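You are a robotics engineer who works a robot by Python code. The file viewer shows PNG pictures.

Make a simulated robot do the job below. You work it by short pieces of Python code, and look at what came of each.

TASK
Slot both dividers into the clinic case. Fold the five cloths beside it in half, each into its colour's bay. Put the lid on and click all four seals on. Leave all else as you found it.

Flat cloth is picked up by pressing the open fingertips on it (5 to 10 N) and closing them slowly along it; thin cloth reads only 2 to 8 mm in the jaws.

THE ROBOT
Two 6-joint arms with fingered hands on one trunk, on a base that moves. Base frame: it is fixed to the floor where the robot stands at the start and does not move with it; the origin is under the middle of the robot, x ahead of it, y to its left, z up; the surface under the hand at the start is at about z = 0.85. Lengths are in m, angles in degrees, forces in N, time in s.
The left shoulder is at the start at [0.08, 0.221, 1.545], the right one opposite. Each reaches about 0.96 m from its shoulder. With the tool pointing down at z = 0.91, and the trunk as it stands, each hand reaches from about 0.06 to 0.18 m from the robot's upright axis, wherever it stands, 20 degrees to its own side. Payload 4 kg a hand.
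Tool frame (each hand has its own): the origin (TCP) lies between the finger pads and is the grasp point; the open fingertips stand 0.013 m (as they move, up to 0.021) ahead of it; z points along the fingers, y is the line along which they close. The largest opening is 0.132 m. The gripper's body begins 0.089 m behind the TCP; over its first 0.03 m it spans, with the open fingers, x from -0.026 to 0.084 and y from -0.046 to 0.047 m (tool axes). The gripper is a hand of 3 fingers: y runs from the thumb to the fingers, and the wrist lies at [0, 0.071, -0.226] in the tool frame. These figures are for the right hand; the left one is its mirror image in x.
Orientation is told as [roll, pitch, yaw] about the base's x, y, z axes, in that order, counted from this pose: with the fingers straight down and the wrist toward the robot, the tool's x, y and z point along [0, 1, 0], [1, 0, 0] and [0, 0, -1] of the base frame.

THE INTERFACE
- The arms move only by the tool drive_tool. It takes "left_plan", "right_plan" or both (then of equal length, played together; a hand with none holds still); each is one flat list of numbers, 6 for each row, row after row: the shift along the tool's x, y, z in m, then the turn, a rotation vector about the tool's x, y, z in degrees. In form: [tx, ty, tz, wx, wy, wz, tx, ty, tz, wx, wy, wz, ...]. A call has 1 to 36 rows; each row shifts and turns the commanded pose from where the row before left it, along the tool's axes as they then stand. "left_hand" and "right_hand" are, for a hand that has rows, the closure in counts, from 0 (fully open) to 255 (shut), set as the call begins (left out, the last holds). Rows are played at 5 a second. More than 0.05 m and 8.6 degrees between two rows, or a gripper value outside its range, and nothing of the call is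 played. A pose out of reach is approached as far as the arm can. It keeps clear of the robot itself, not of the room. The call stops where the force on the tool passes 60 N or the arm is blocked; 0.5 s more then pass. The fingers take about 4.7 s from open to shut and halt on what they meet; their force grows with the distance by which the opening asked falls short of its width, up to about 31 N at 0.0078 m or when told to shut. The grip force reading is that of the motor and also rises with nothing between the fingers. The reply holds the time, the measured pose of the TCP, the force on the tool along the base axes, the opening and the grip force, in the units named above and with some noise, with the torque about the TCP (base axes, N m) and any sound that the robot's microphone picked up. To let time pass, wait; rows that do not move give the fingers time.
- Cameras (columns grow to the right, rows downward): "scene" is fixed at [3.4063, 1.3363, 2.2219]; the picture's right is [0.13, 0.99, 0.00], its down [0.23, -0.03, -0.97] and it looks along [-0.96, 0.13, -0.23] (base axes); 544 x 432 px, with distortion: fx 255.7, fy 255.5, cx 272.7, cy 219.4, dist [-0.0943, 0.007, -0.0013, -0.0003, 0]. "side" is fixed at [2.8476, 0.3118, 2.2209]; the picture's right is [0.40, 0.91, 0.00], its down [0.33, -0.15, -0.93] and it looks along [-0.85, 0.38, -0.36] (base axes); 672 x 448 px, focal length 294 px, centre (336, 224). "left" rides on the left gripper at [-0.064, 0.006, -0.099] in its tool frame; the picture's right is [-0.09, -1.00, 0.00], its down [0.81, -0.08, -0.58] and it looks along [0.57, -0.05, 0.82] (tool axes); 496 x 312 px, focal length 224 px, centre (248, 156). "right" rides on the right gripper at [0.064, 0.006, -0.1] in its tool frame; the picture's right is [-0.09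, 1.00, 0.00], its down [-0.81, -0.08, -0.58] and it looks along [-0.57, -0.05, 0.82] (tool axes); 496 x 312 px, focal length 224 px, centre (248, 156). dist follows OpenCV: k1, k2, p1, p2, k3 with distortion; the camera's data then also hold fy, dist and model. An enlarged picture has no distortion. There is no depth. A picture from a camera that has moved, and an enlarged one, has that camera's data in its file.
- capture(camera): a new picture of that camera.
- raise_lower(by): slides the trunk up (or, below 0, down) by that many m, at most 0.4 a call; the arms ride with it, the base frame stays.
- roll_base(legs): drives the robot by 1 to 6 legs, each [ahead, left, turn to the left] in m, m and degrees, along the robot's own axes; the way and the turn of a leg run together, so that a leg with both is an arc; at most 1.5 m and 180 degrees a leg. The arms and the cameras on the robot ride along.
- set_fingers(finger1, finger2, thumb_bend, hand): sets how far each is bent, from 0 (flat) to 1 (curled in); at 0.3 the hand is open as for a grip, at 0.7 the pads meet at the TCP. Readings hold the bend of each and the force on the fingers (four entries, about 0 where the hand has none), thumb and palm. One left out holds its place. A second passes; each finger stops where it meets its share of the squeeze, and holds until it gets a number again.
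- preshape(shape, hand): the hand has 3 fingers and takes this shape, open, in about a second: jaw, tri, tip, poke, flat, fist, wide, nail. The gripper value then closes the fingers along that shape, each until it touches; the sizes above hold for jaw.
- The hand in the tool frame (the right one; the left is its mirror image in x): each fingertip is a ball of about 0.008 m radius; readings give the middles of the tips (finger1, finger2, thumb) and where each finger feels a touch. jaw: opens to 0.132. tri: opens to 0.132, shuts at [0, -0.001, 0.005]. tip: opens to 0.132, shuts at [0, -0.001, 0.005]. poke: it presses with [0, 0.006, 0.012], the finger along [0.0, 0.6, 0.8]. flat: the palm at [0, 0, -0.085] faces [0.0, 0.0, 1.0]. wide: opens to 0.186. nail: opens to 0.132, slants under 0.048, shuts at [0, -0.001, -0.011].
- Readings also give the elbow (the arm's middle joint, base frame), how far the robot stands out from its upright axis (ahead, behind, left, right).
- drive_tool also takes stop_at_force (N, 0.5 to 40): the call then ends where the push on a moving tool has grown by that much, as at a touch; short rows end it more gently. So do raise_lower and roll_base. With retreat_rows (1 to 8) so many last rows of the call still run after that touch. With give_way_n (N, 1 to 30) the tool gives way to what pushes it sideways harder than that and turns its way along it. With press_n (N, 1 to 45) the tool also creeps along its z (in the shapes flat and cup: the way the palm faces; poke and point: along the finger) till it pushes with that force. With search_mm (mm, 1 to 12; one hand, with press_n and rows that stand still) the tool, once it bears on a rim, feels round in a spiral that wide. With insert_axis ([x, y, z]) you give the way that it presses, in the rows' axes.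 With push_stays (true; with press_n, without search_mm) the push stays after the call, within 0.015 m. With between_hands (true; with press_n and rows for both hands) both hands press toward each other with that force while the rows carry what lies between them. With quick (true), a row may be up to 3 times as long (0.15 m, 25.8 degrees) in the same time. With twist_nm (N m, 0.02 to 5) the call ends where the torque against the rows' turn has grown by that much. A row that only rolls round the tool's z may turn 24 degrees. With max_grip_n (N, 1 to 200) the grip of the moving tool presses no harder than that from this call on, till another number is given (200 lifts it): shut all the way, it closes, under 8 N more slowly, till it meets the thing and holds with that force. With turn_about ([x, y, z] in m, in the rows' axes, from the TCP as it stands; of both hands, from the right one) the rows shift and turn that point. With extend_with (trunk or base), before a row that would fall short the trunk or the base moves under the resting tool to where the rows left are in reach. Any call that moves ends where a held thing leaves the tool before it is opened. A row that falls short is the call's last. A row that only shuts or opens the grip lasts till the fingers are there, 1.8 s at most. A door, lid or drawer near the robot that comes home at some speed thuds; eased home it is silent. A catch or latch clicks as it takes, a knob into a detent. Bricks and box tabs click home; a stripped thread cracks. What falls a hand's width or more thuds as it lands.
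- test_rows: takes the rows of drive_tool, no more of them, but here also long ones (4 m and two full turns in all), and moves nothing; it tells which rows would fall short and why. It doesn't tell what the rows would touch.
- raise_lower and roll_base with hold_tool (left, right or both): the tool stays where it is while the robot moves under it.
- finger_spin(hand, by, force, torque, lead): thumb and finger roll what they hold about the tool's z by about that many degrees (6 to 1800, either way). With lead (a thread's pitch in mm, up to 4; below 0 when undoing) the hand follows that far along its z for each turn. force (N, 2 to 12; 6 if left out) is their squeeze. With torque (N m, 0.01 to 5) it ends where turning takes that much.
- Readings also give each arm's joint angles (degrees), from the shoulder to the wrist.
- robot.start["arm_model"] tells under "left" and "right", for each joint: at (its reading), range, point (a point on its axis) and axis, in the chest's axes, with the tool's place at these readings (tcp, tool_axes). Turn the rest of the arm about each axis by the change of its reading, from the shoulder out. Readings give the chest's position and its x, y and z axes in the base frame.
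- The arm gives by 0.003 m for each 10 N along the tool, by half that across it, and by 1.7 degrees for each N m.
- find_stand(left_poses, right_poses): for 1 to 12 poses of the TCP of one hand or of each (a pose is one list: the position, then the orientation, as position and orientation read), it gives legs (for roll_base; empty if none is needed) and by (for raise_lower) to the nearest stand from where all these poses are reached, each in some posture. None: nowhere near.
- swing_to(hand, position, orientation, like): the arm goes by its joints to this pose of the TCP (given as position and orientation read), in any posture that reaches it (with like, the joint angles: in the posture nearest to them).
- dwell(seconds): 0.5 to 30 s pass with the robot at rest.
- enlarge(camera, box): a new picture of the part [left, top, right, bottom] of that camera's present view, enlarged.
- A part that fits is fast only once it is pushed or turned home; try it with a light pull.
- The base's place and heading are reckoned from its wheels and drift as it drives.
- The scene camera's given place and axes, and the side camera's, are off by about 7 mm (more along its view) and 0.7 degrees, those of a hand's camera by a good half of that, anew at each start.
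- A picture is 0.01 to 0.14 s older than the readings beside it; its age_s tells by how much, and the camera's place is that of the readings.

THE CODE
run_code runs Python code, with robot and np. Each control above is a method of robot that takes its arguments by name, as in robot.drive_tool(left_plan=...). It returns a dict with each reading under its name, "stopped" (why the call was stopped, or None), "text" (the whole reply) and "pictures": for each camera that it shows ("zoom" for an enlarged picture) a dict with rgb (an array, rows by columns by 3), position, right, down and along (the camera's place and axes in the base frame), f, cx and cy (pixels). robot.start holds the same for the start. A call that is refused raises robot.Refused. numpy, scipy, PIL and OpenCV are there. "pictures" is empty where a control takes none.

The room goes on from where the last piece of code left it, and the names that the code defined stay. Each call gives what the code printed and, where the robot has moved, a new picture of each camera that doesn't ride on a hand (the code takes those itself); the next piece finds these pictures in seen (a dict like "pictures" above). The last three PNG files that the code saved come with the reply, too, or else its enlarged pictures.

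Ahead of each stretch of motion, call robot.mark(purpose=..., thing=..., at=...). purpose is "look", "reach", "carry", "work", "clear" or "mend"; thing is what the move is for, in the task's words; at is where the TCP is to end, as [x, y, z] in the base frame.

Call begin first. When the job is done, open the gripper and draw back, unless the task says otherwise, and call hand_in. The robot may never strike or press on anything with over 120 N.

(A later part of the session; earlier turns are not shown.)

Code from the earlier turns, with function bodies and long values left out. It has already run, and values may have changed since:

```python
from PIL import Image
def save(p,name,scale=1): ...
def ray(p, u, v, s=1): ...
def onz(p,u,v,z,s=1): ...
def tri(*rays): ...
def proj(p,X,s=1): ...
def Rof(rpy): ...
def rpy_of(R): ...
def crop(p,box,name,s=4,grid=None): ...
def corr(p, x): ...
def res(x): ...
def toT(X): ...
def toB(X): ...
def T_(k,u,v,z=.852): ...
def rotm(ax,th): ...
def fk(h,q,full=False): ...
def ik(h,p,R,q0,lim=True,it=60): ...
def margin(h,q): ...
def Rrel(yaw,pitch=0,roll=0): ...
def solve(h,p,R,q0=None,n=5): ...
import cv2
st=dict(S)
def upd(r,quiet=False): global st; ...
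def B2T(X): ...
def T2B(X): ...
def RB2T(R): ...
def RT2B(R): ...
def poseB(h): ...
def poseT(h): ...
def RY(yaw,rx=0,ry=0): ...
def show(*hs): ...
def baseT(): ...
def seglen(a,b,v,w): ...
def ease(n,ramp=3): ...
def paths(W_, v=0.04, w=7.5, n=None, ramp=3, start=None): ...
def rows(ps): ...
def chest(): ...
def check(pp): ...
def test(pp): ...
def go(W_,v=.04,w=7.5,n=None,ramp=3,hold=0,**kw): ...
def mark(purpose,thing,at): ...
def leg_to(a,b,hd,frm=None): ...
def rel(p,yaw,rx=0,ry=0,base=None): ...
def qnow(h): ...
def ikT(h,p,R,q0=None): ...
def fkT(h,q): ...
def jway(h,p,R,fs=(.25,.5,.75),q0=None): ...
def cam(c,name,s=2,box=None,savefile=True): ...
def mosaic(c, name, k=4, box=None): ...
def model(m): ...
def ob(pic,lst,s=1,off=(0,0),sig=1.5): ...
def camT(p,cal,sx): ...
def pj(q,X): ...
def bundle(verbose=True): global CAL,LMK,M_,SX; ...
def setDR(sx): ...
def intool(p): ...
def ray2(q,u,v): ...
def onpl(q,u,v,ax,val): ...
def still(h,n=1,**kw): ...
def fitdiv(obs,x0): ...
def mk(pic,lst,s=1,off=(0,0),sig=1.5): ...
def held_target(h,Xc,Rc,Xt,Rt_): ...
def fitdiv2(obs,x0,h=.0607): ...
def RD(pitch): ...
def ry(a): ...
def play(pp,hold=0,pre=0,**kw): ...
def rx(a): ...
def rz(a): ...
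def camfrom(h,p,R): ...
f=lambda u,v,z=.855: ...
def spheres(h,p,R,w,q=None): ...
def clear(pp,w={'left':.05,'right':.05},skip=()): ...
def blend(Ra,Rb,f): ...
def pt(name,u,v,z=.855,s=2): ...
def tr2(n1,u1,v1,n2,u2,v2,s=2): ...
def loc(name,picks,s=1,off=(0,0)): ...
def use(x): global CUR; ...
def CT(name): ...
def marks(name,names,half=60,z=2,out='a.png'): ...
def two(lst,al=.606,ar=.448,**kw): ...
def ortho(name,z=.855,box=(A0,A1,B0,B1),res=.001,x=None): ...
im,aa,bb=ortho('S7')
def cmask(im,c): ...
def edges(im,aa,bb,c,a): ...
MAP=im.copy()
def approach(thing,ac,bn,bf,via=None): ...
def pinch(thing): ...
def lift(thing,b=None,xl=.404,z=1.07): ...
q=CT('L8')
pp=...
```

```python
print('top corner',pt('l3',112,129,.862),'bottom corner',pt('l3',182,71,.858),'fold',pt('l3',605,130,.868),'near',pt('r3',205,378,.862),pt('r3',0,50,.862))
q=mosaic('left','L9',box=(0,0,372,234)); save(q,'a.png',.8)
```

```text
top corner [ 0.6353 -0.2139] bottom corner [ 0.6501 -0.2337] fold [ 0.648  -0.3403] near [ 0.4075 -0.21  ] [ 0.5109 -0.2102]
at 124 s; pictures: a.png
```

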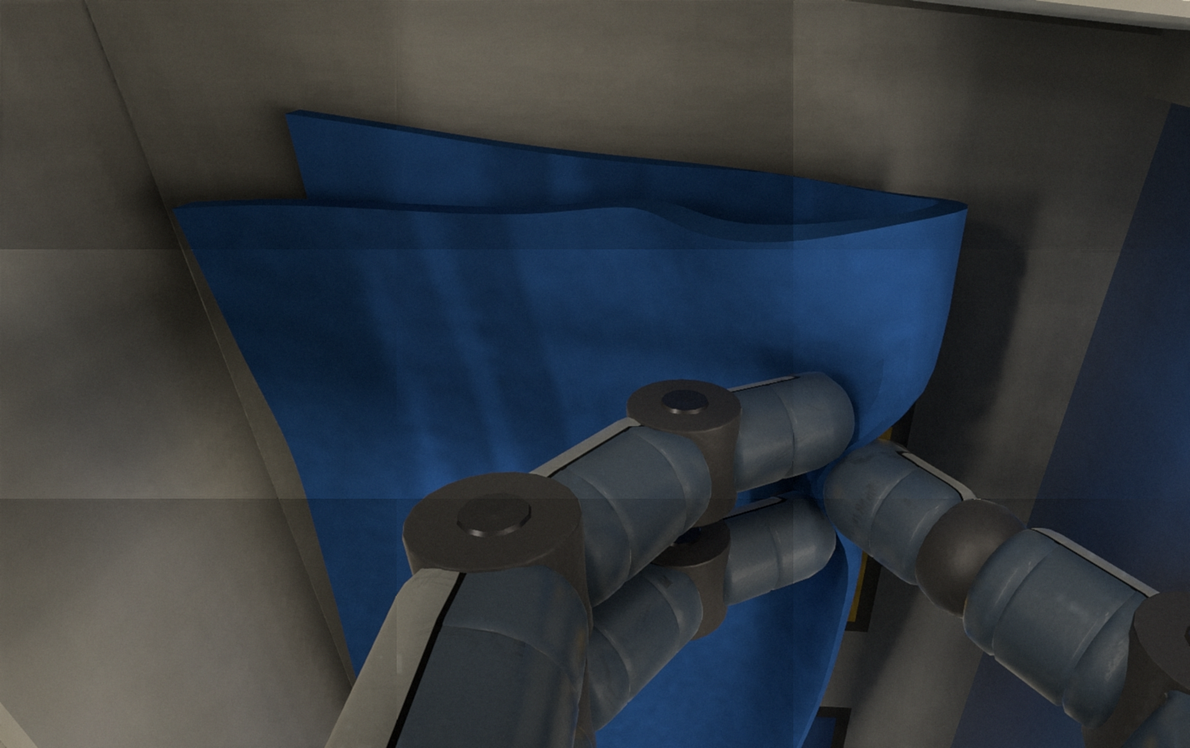

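```python
mark('carry','blue cloth',[.447,-.33,.897])
pp=two([(-.331,.898,0)],al=.605,ar=.447,v=.006,ramp=1); play(pp)
cam('left','l4')
mark('clear','blue cloth',[.447,-.32,.97])
pp=two([(-.324,.897,0)],al=.605,ar=.447,n=3,ramp=1); play(pp,hold=1,left_hand=212,right_hand=212)
pp=two([(-.324,.92,0),(-.315,.975,0)],al=.605,ar=.447,v=.02); play(pp)
cam('left','l3'); cam('side','S6',2,[156,270,222,314]);
```

```text
t 125.0 stopped: None
  | left joints allow a turn about the tool's z of: [100.0, -30.0]
  | right joints allow a turn about the tool's z of: [50.0, -60.0]
left [ 0.6052 -0.3317  0.8974] [-0.4  0.  89.7] F [0.4 1.9 0.4] M [-0.27  0.17 -0.05] w 0.011 g 31.1 ff [0.0, 0.0, 0.0, 0.0, 0.0, 0.1] q [-40.0, 5.8, 0.0, 81.7, 33.5, -63.6, 120.4]
right [ 0.4468 -0.3307  0.8982] [ -0.4   0.1 -89.8] F [ 1.  -0.6 -0.5] M [0.11 0.08 0.01] w 0.0118 g 31.2 ff [0.0, 0.1, 0.0, 0.0, 0.0, 0.0] q [-12.0, -32.2, 0.0, 114.5, 40.4, -76.4, 94.5]
t 126.2 stopped: None
  | left joints allow a turn about the tool's z of: [100.0, -40.0]
  | right joints allow a turn about the tool's z of: [50.0, -70.0]
left [ 0.605  -0.3238  0.8978] [ 0.  -0.4 90.3] F [1.3 0.9 0.8] M [-0.15  0.18 -0.04] w 0.0243 g 0.1 ff [0.1, 0.0, 0.0, 0.1, 0.1, 0.0] q [-39.3, 5.3, 0.0, 82.5, 33.3, -64.4, 120.7]
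right [ 0.4472 -0.3228  0.8968] [  0.1   0.  -90.3] F [ 0.2 -1.  -0.1] M [0.16 0.02 0.  ] w 0.023 g 0.2 ff [0.1, 0.1, 0.1, 0.1, 0.0, 0.0] q [-14.9, -32.2, 0.0, 114.2, 40.1, -73.8, 96.8]
t 128.0 stopped: None
  | left joints allow a turn about the tool's z of: [60.0, -40.0]
  | right joints allow a turn about the tool's z of: [40.0, -50.0]
left [ 0.6053 -0.3142  0.975 ] [ 0.2  0.3 90.2] F [1.7 1.  0.4] M [-0.17  0.27 -0.07] w 0.0243 g 0.2 ff [0.0, 0.0, 0.0, 0.0, 0.1, 0.1] q [-37.8, 3.8, 0.0, 97.0, 32.0, -75.9, 126.7]
right [ 0.4466 -0.3143  0.9747] [  0.    0.1 -89.9] F [ 0.  -0.6 -0.4] M [ 0.11 -0.    0.  ] w 0.0225 g 0.1 ff [0.1, 0.0, 0.1, 0.0, 0.0, 0.1] q [-17.6, -33.5, 0.0, 128.0, 38.1, -82.0, 106.7]
at 128 s; pictures: scene, side, l4.png, l3.png, S6.png
```

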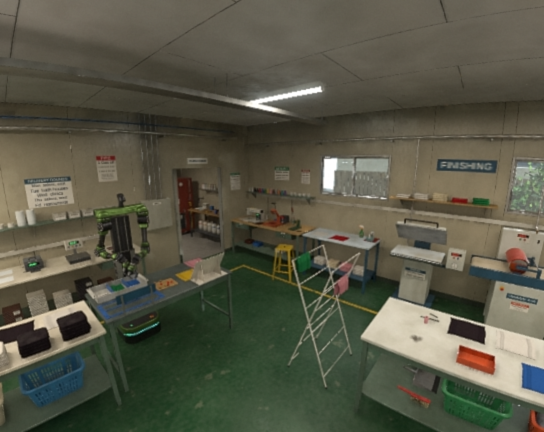

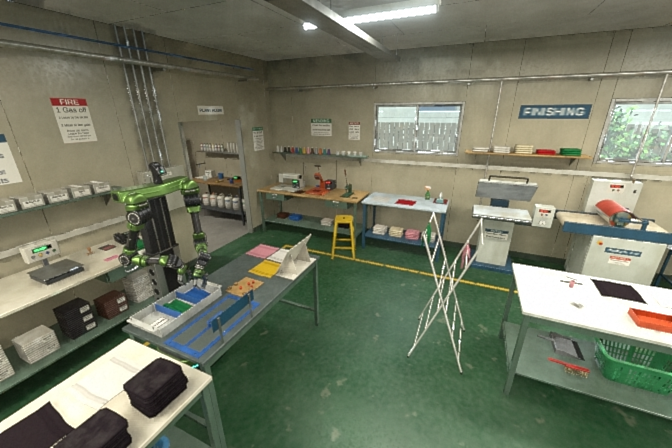

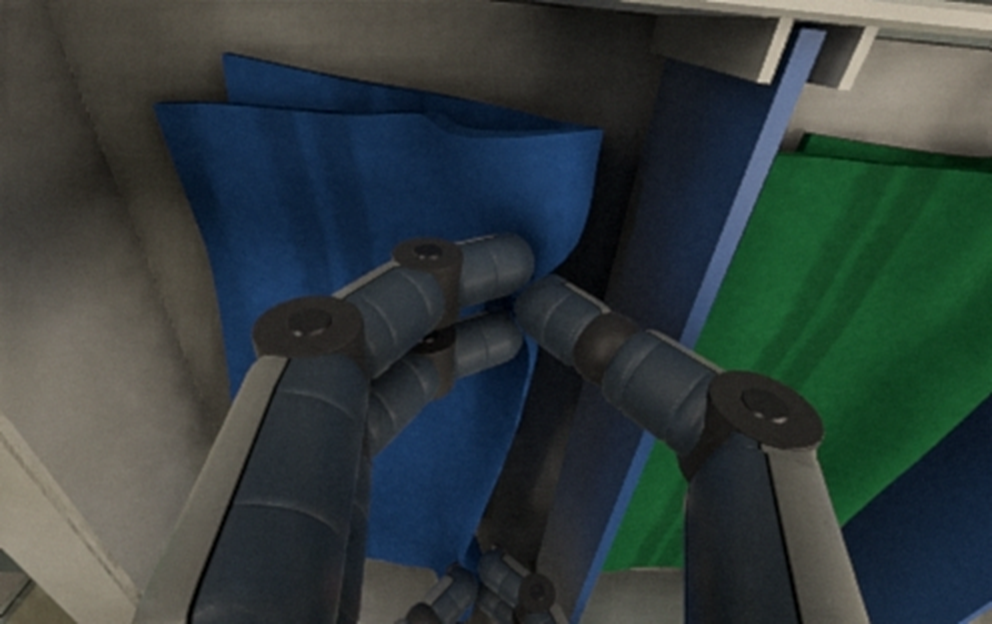

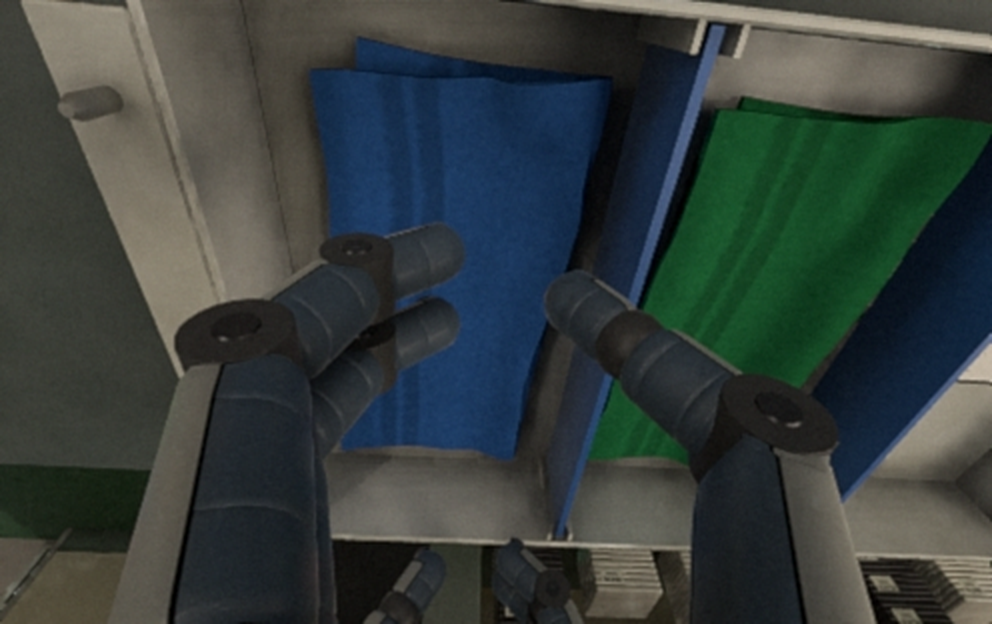

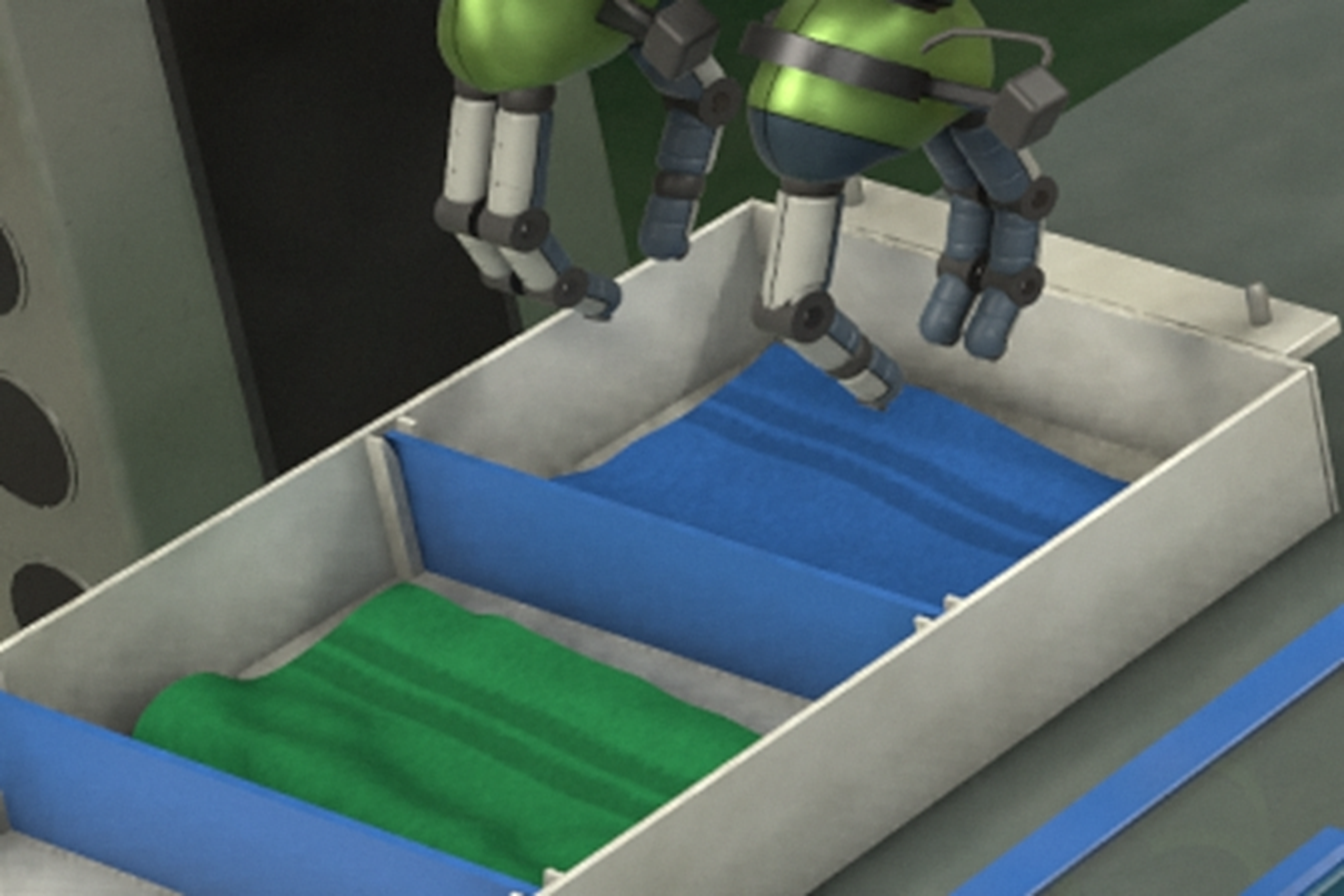

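```python
cam('right','r3',savefile=False); q=mosaic('left','L9',k=2); q2=mosaic('right','R9',k=2)
bx=(.37,.69,-.56,-.19)
i1,a1,b1_=ortho('L9',.863,bx,.0005); i2,_,_=ortho('R9',.863,bx,.0005)
im=np.hstack([i1,i2]).copy()
for k in range(2):
    for b in np.arange(-.55,-.19,.025):
        u=int((bx[3]-b)/.0005)+k*i1.shape[1]; cv2.line(im,(u,0),(u,im.shape[0]),(255,255,255) if round(b*1000)%50==0 else (120,120,120),1)
        if round(b*1000)%50==0: cv2.putText(im,'%.2f'%b,(u+2,14),0,.45,(255,255,0),1)
Image.fromarray(im).save('a.png')
```

```text
at 128 s; pictures: a.png
```

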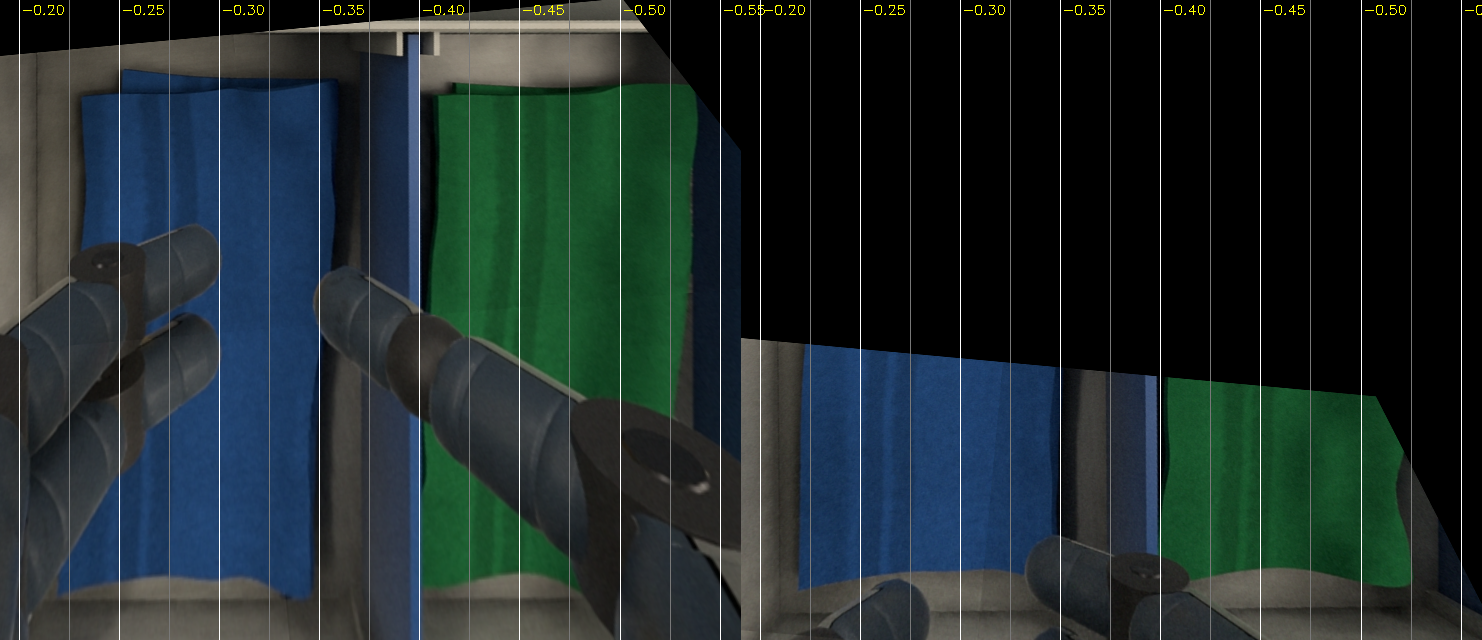

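```python
mark('reach','yellow cloth',[.674,.296,.97])
upd(robot.roll_base(legs=[leg_to(.265,.33,0)])); print(baseT()); show()
cam('left','l3'); im2,_,_=ortho('l3'); Image.fromarray(np.hstack([im2,(im2*.5+MAP*.5).astype('u1')])).save('b.png')
print([edges(im2,aa,bb,'yellow',a) for a in(.645,.66,.675)],[edges(MAP,aa,bb,'yellow',a) for a in(.645,.66,.675)])
```

```text
t 131.4 stopped: None
[ 0.2668  0.3262 -0.2311]
left [0.6656 0.2196 0.9745] [ 0.2  0.2 89.7] F [1.5 1.5 0.7] M [-0.24  0.23 -0.05] w 0.0243 g 0.0 ff [0.1, 0.1, 0.0, 0.0, 0.0, 0.0] q [-37.9, 3.8, 0.0, 97.0, 32.0, -75.8, 126.7]
right [0.5074 0.2216 0.9748] [ -0.    0.2 -90.4] F [0.1 0.  0.6] M [-0.02  0.01  0.  ] w 0.0225 g 0.1 ff [0.0, 0.1, 0.0, 0.1, 0.1, 0.0] q [-17.6, -33.5, 0.0, 128.0, 38.2, -82.1, 106.7]
[(np.float64(0.4189999999999997), np.float64(0.1719999999999995)), (np.float64(0.4179999999999997), np.float64(0.1719999999999995)), (np.float64(0.4169999999999997), np.float64(0.17099999999999949))] [(np.float64(0.4239999999999997), np.float64(0.1739999999999995)), (np.float64(0.4229999999999997), np.float64(0.1729999999999995)), (np.float64(0.4219999999999997), np.float64(0.1729999999999995))]
at 131 s; pictures: scene, side, l3.png, b.png
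```

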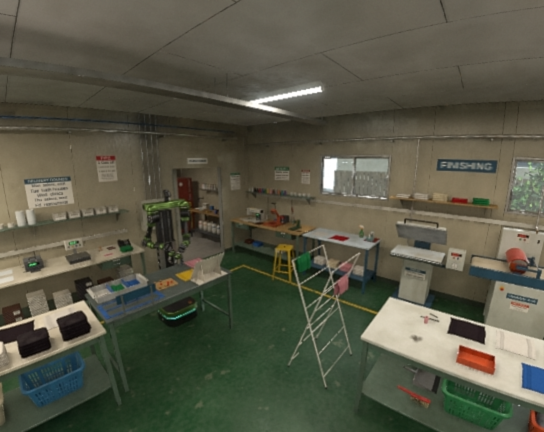

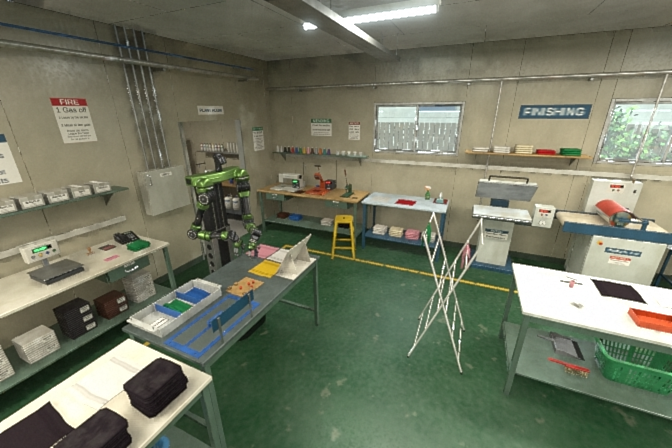

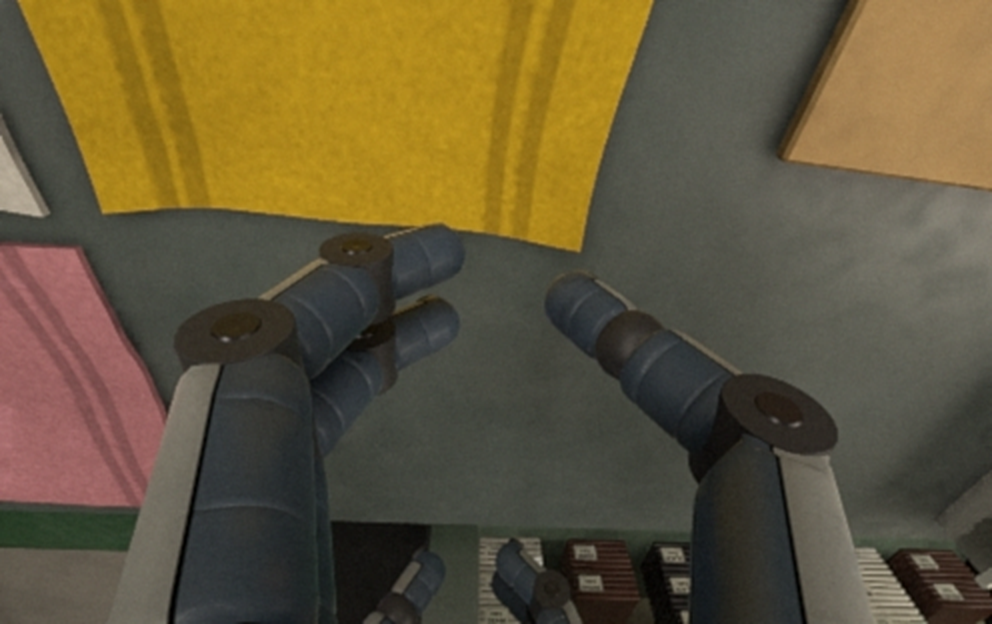

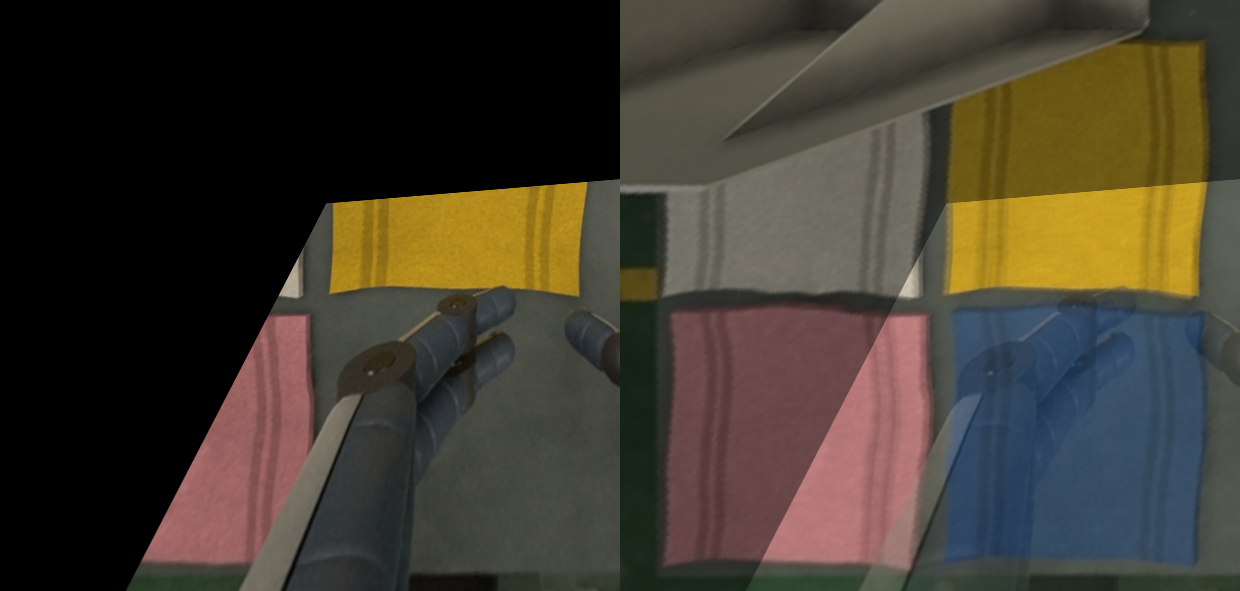

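```python
pp=approach('yellow cloth',.752,.291,.284)
```

```text
left 13 rows; min margin 37.4 at 3 max err 0.0002 max dq 6 end q [-21.  28.  46.  41. -64.  96.]
right 13 rows; min margin 20.1 at 0 max err 0.0001 max dq 4 end q [-21.  -3.  87.  38. -73. 102.]
{('left', 'card'): (0.035, 13), 'arms': (0.026, 13)}
at 131 s; pictures: none, as the robot has not moved
```

```python
play(pp,left_hand=158,right_hand=158)
pinch('yellow cloth'); print(st['left_fingertips'],st['right_fingertips'])
cam('left','l4')
if min(st['left_width'],st['right_width'])>.005:
    play(lift('yellow cloth',z=1.08))
cam('left','l3'); cam('side','S6',2,[205,225,271,269]);
```

```text
t 135.4 stopped: None
  | left joints allow a turn about the tool's z of: [30.0, -50.0]
  | right joints allow a turn about the tool's z of: [50.0, -80.0]
left [0.8308 0.2847 0.8704] [ 0.1 -0.8 90.2] F [1.5 1.6 1.3] M [-0.24  0.24 -0.04] w 0.051 g 0.0 ff [0.0, 0.0, 0.0, 0.1, 0.0, 0.1] q [-21.5, 26.1, 0.0, 48.6, 40.5, -64.5, 97.0]
right [0.6733 0.2928 0.8705] [  0.1  -0.8 -90. ] F [ 0.4 -0.   0.1] M [0.02 0.05 0.02] w 0.0505 g 0.0 ff [0.1, 0.0, 0.0, 0.0, 0.0, 0.0] q [-20.9, -4.1, 0.0, 88.6, 38.2, -72.5, 102.8]
t 137.1 stopped: None
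  | left joints allow a turn about the tool's z of: [30.0, -50.0]
  | right joints allow a turn about the tool's z of: [50.0, -80.0]
left [0.831  0.2842 0.8667] [ 0.1 -0.6 90.1] F [-1.3  1.1  8.5] M [-0.24  0.23 -0.05] w 0.0498 g 0.1 ff [0.1, 0.1, 0.0, 0.0, 0.1, 0.0] q [-21.4, 27.0, 0.0, 46.2, 41.3, -63.5, 95.8]
right [0.6732 0.2926 0.8664] [  0.2  -0.7 -90. ] F [-1.4 -1.   7. ] M [0.12 0.06 0.01] w 0.0508 g 0.3 ff [0.0, 0.1, 0.0, 0.0, 0.0, 0.0] q [-20.7, -3.8, 0.0, 87.4, 38.5, -72.0, 102.0]
t 141.2 stopped: None
  | left joints allow a turn about the tool's z of: [30.0, -50.0]
  | right joints allow a turn about the tool's z of: [50.0, -80.0]
left [0.8318 0.2849 0.8658] [-0.1 -0.9 90.2] F [0.8 3.8 8.6] M [-0.16  0.21 -0.05] w 0.0145 g 31.2 ff [0.0, 0.1, 0.1, 0.0, 0.1, 0.0] q [-21.4, 27.0, 0.0, 46.2, 41.0, -63.2, 95.8]
right [0.6736 0.2927 0.8647] [  0.3  -0.8 -90.1] F [ 0.6 -2.1  6.9] M [-0.03 -0.01 -0.01] w 0.0168 g 30.4 ff [0.1, 0.0, 0.0, 0.1, 0.0, 0.1] q [-20.9, -3.8, 0.0, 87.2, 38.3, -71.6, 102.0]
[[-0.0118, 0.0076, 0.0038], [0.0119, 0.0083, 0.0029], [0.0002, -0.0083, -0.0007]] [[0.0123, 0.0097, 0.0032], [-0.0113, 0.0097, 0.0028], [-0.0002, -0.0093, -0.0004]]
left 27 rows; min margin 16.6 at 26 max err 0.0002 max dq 4 end q [-24.   1. 118.  36. -98. 126.]
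right 27 rows; min margin 9.6 at 26 max err 0.0002 max dq 3 end q [-42. -20. 137.  29. -89. 139.]
t 147.0 stopped: None
  | left joints allow a turn about the tool's z of: [30.0, -40.0]
  | right joints allow a turn about the tool's z of: [30.0, -40.0]
left [0.6702 0.3261 1.0779] [ 0.2  0.1 89.8] F [1.4 1.4 1. ] M [-0.21  0.23 -0.04] w 0.0105 g 31.4 ff [0.0, 0.0, 0.0, 0.0, 0.1, 0.0] q [-24.3, 0.0, 0.0, 119.2, 36.4, -98.3, 126.5]
right [0.5143 0.3249 1.0777] [ -0.4  -0.3 -90. ] F [ 0.9 -0.4 -0.2] M [0.05 0.12 0.03] w 0.016 g 31.0 ff [0.0, 0.0, 0.1, 0.0, 0.0, 0.1] q [-42.3, -20.0, 0.0, 137.5, 28.5, -88.7, 139.1]
at 148 s; pictures: scene, side, l4.png, l3.png, S6.png
```

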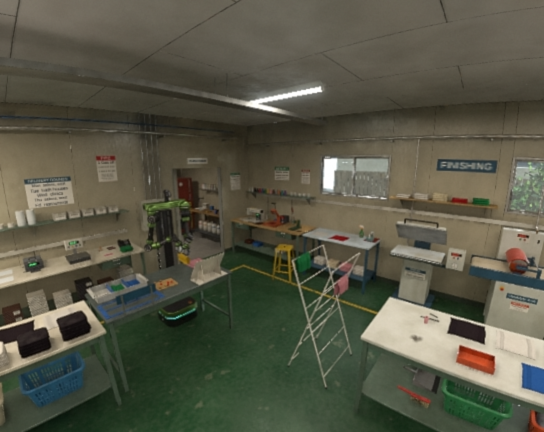

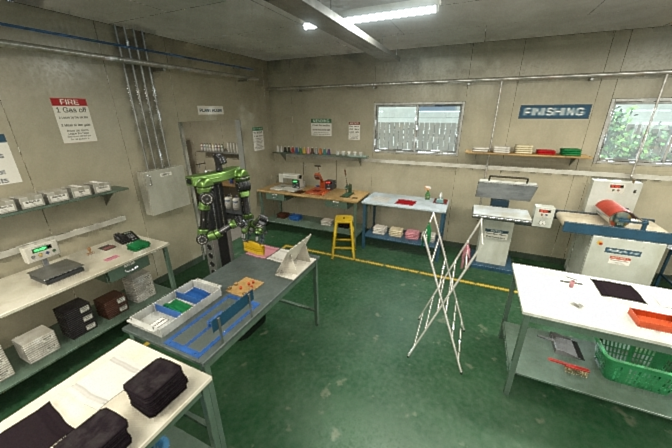

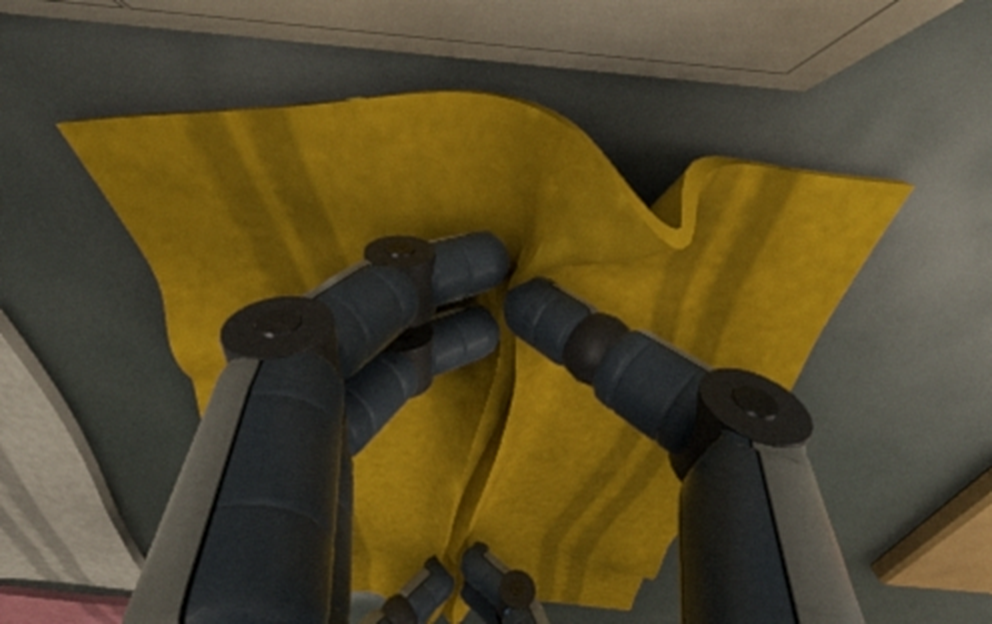

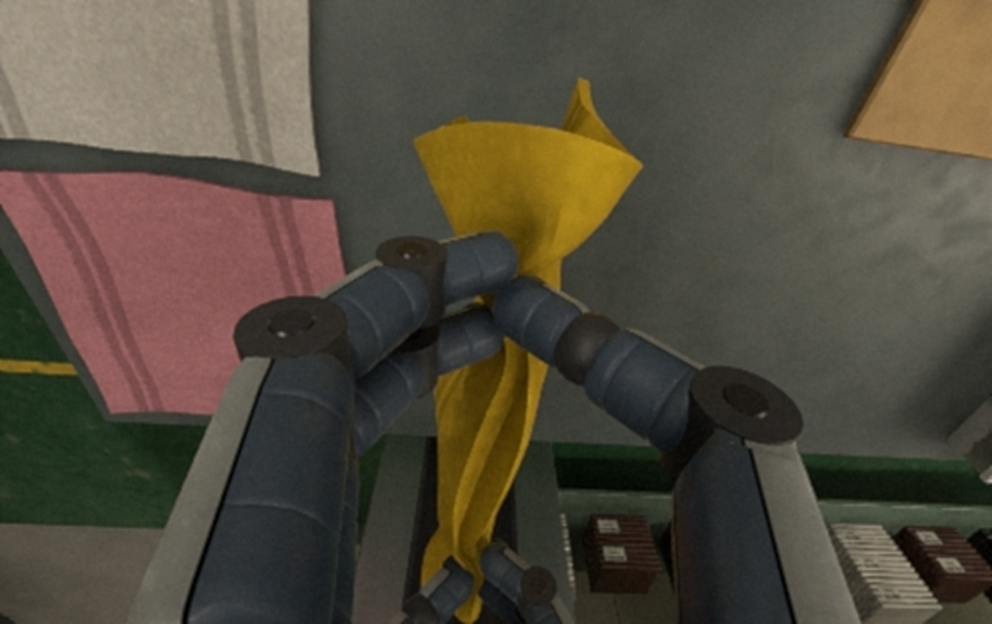

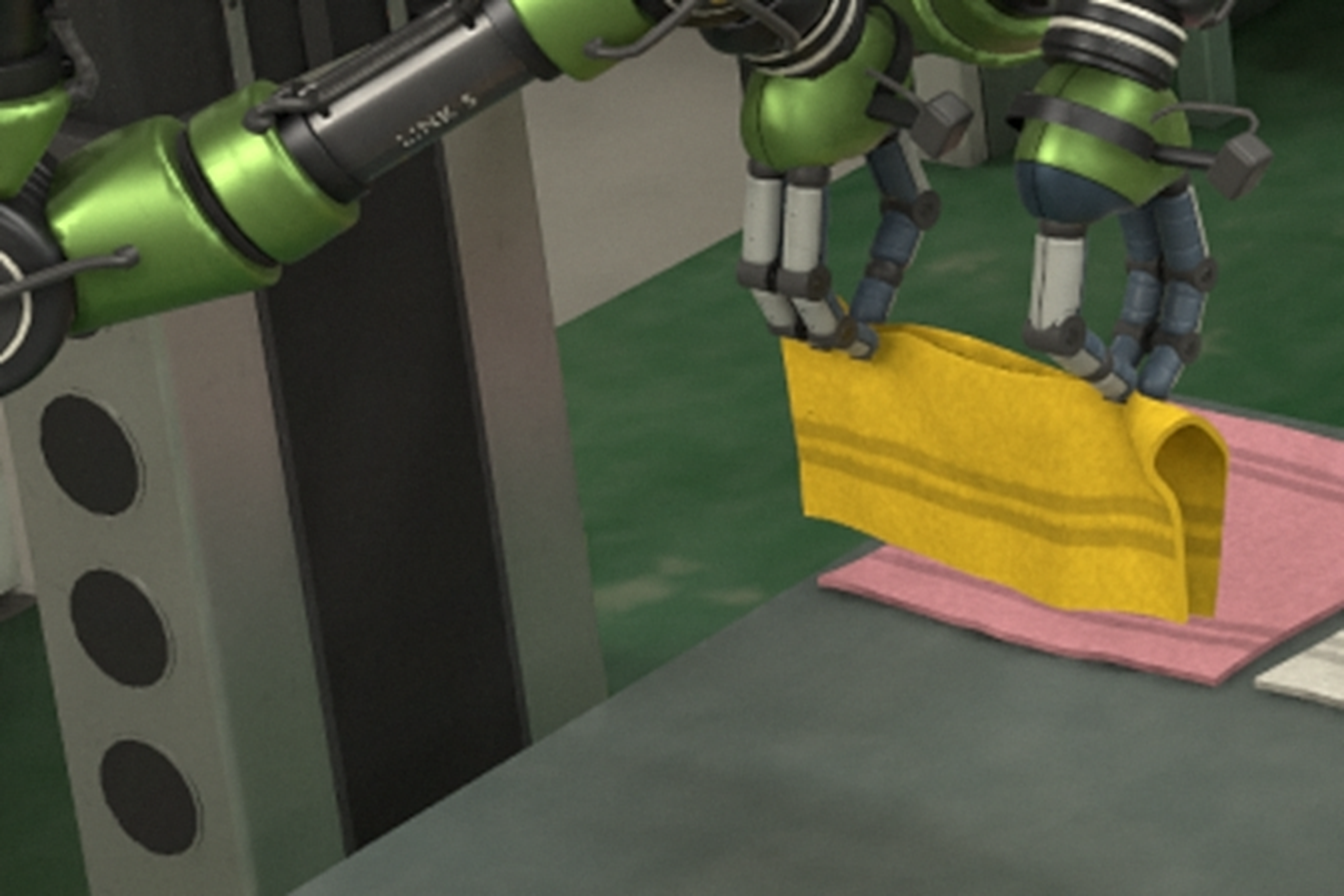

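```python
cam('scene','C6',2,[150,236,192,270],savefile=False)
print(tri(ray2(CT('l3'),462/2,120/2),ray2(CT('S6'),1213/2,618/2)),tri(ray2(CT('l3'),583/2,80/2),ray2(CT('S6'),1183/2,622/2)))
mark('carry','yellow cloth',[.448,-.39,1.08])
upd(robot.roll_base(legs=[leg_to(.203,-.375,0)])); print(baseT()); show()
cam('side','S6',2,[140,262,206,306]); 
q=mosaic('left','L8'); save(q,'a.png',.6)
```

```text
(array([0.6914, 0.3462, 0.9542]), [0.0019, 0.0019]) (array([0.7154, 0.2975, 0.9798]), [0.0013, 0.0013])
t 151.9 stopped: None
[ 0.2064 -0.3724  0.7689]
left [ 0.6092 -0.3621  1.0777] [ 0.2  0.1 90.8] F [1.1 1.1 1.3] M [-0.15  0.18 -0.05] w 0.0105 g 31.2 ff [0.1, 0.0, 0.1, 0.0, 0.1, 0.0] q [-24.3, 0.0, 0.0, 119.2, 36.4, -98.3, 126.5]
right [ 0.4539 -0.3656  1.0778] [ -0.1   0.  -89. ] F [ 0.6 -0.2  0. ] M [0.01 0.07 0.02] w 0.016 g 31.2 ff [0.0, 0.0, 0.0, 0.0, 0.0, 0.1] q [-42.2, -20.2, 0.0, 137.6, 28.6, -88.2, 138.8]
at 152 s; pictures: scene, side, S6.png, a.png
```

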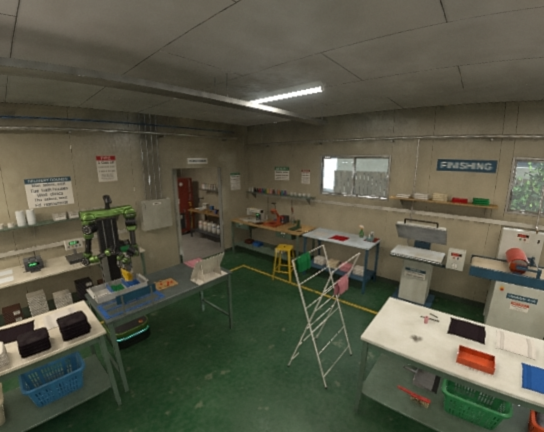

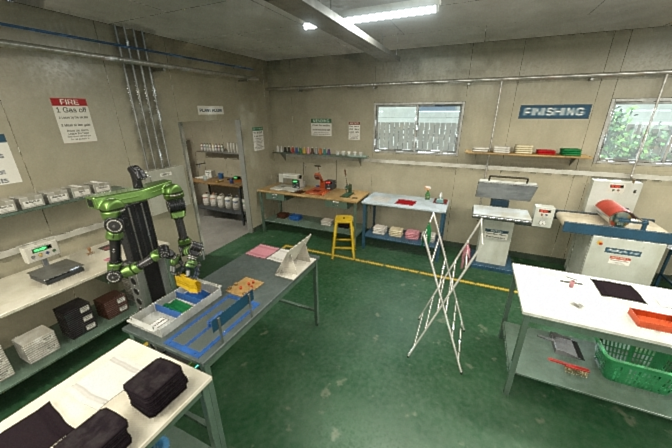

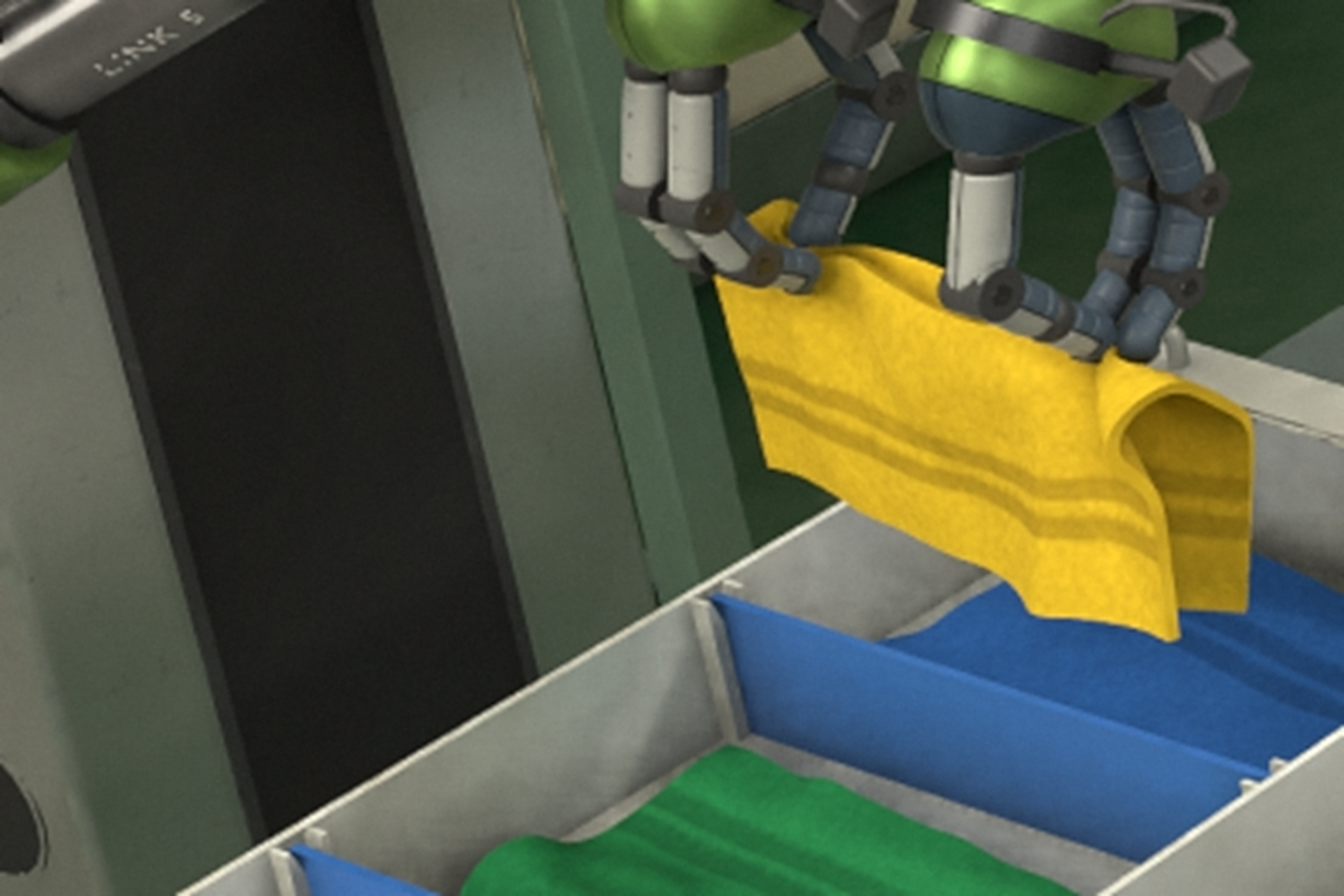

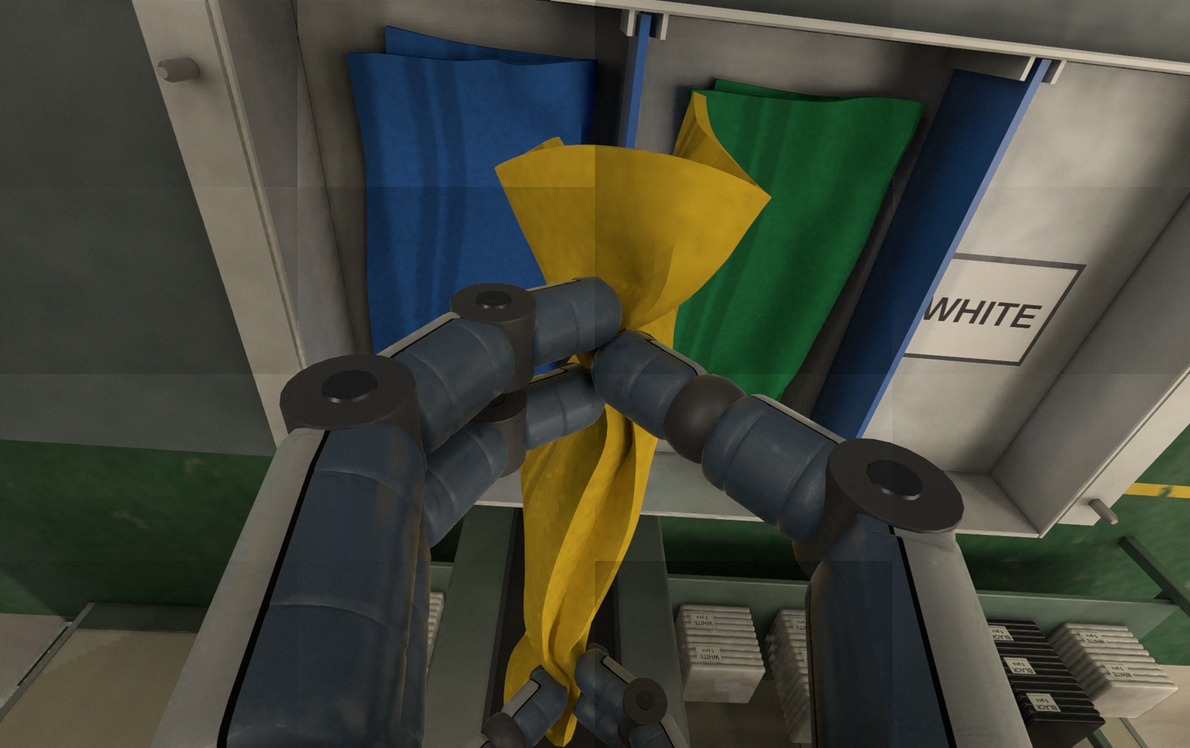

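```python
use(loc('L8',[('pinLF',164,71),('pinRN',1111,520),('slotLF',647,13),('slotRF',1046,58),('ctRN',1041,538)],s=.6)); show()
mark('carry','yellow cloth',[.450,-.255,.90])
pp=two([(-.405,1.05,0),(-.412,1.01,0),(-.385,.985,0),(-.345,.962,0),(-.305,.935,0)],al=.607,ar=.451,v=.014); check(pp); play(pp)
cam('left','l3'); cam('side','S6',2,[150,272,216,316]); cam('right','r3');
```

```text
drift [-0.0033  0.0007 -0.8337] res [-1.   2.4 -0.3  1.2 -1.6 -1.6  4.1  0.1 -2.1  0.6]
left [ 0.6085 -0.36    1.0777] [ 0.2  0.1 90.6] F [1.1 1.1 1.3] M [-0.15  0.18 -0.05] w 0.0105 g 31.2 ff [0.1, 0.0, 0.1, 0.0, 0.1, 0.0] q [-24.3, 0.0, 0.0, 119.2, 36.4, -98.3, 126.5]
right [ 0.4532 -0.363   1.0778] [ -0.1   0.  -89.2] F [ 0.6 -0.2  0. ] M [0.01 0.07 0.02] w 0.016 g 31.2 ff [0.0, 0.0, 0.0, 0.0, 0.0, 0.1] q [-42.2, -20.2, 0.0, 137.6, 28.6, -88.2, 138.8]
left 18 rows; min margin 17.2 at 0 max err 0.0001 max dq 2 end q [-16.  -6. 101.  39. -84. 105.]
right 18 rows; min margin 9.2 at 2 max err 0.0001 max dq 3 end q [-51. -17. 111.  27. -63. 136.]
t 156.4 stopped: stopped in row 18 (left hand): the held thing left the tool; the commanded pose is now the measured one
  | left joints allow a turn about the tool's z of: [50.0, -50.0]
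  | right joints allow a turn about the tool's z of: [20.0, -80.0]
  | stopped in row 18 (left hand): the held thing left the tool; the commanded pose is now the measured one
left [ 0.6068 -0.3059  0.935 ] [ 0.2 -0.1 90.1] F [1.5 1.1 1.1] M [-0.16  0.22 -0.04] w 0.0015 g 0.1 ff [0.0, 0.0, 0.0, 0.1, 0.0, 0.0] q [-15.8, -7.0, 0.0, 102.1, 38.4, -84.4, 105.1]
right [ 0.4505 -0.3044  0.9352] [ -0.2   0.1 -89.7] F [ 1.  -0.4  0. ] M [0.04 0.15 0.02] w 0.016 g 30.9 ff [0.0, 0.1, 0.0, 0.0, 0.0, 0.1] q [-51.9, -17.2, 0.0, 111.1, 26.3, -62.9, 136.8]
at 157 s; pictures: scene, side, l3.png, S6.png, r3.png
```

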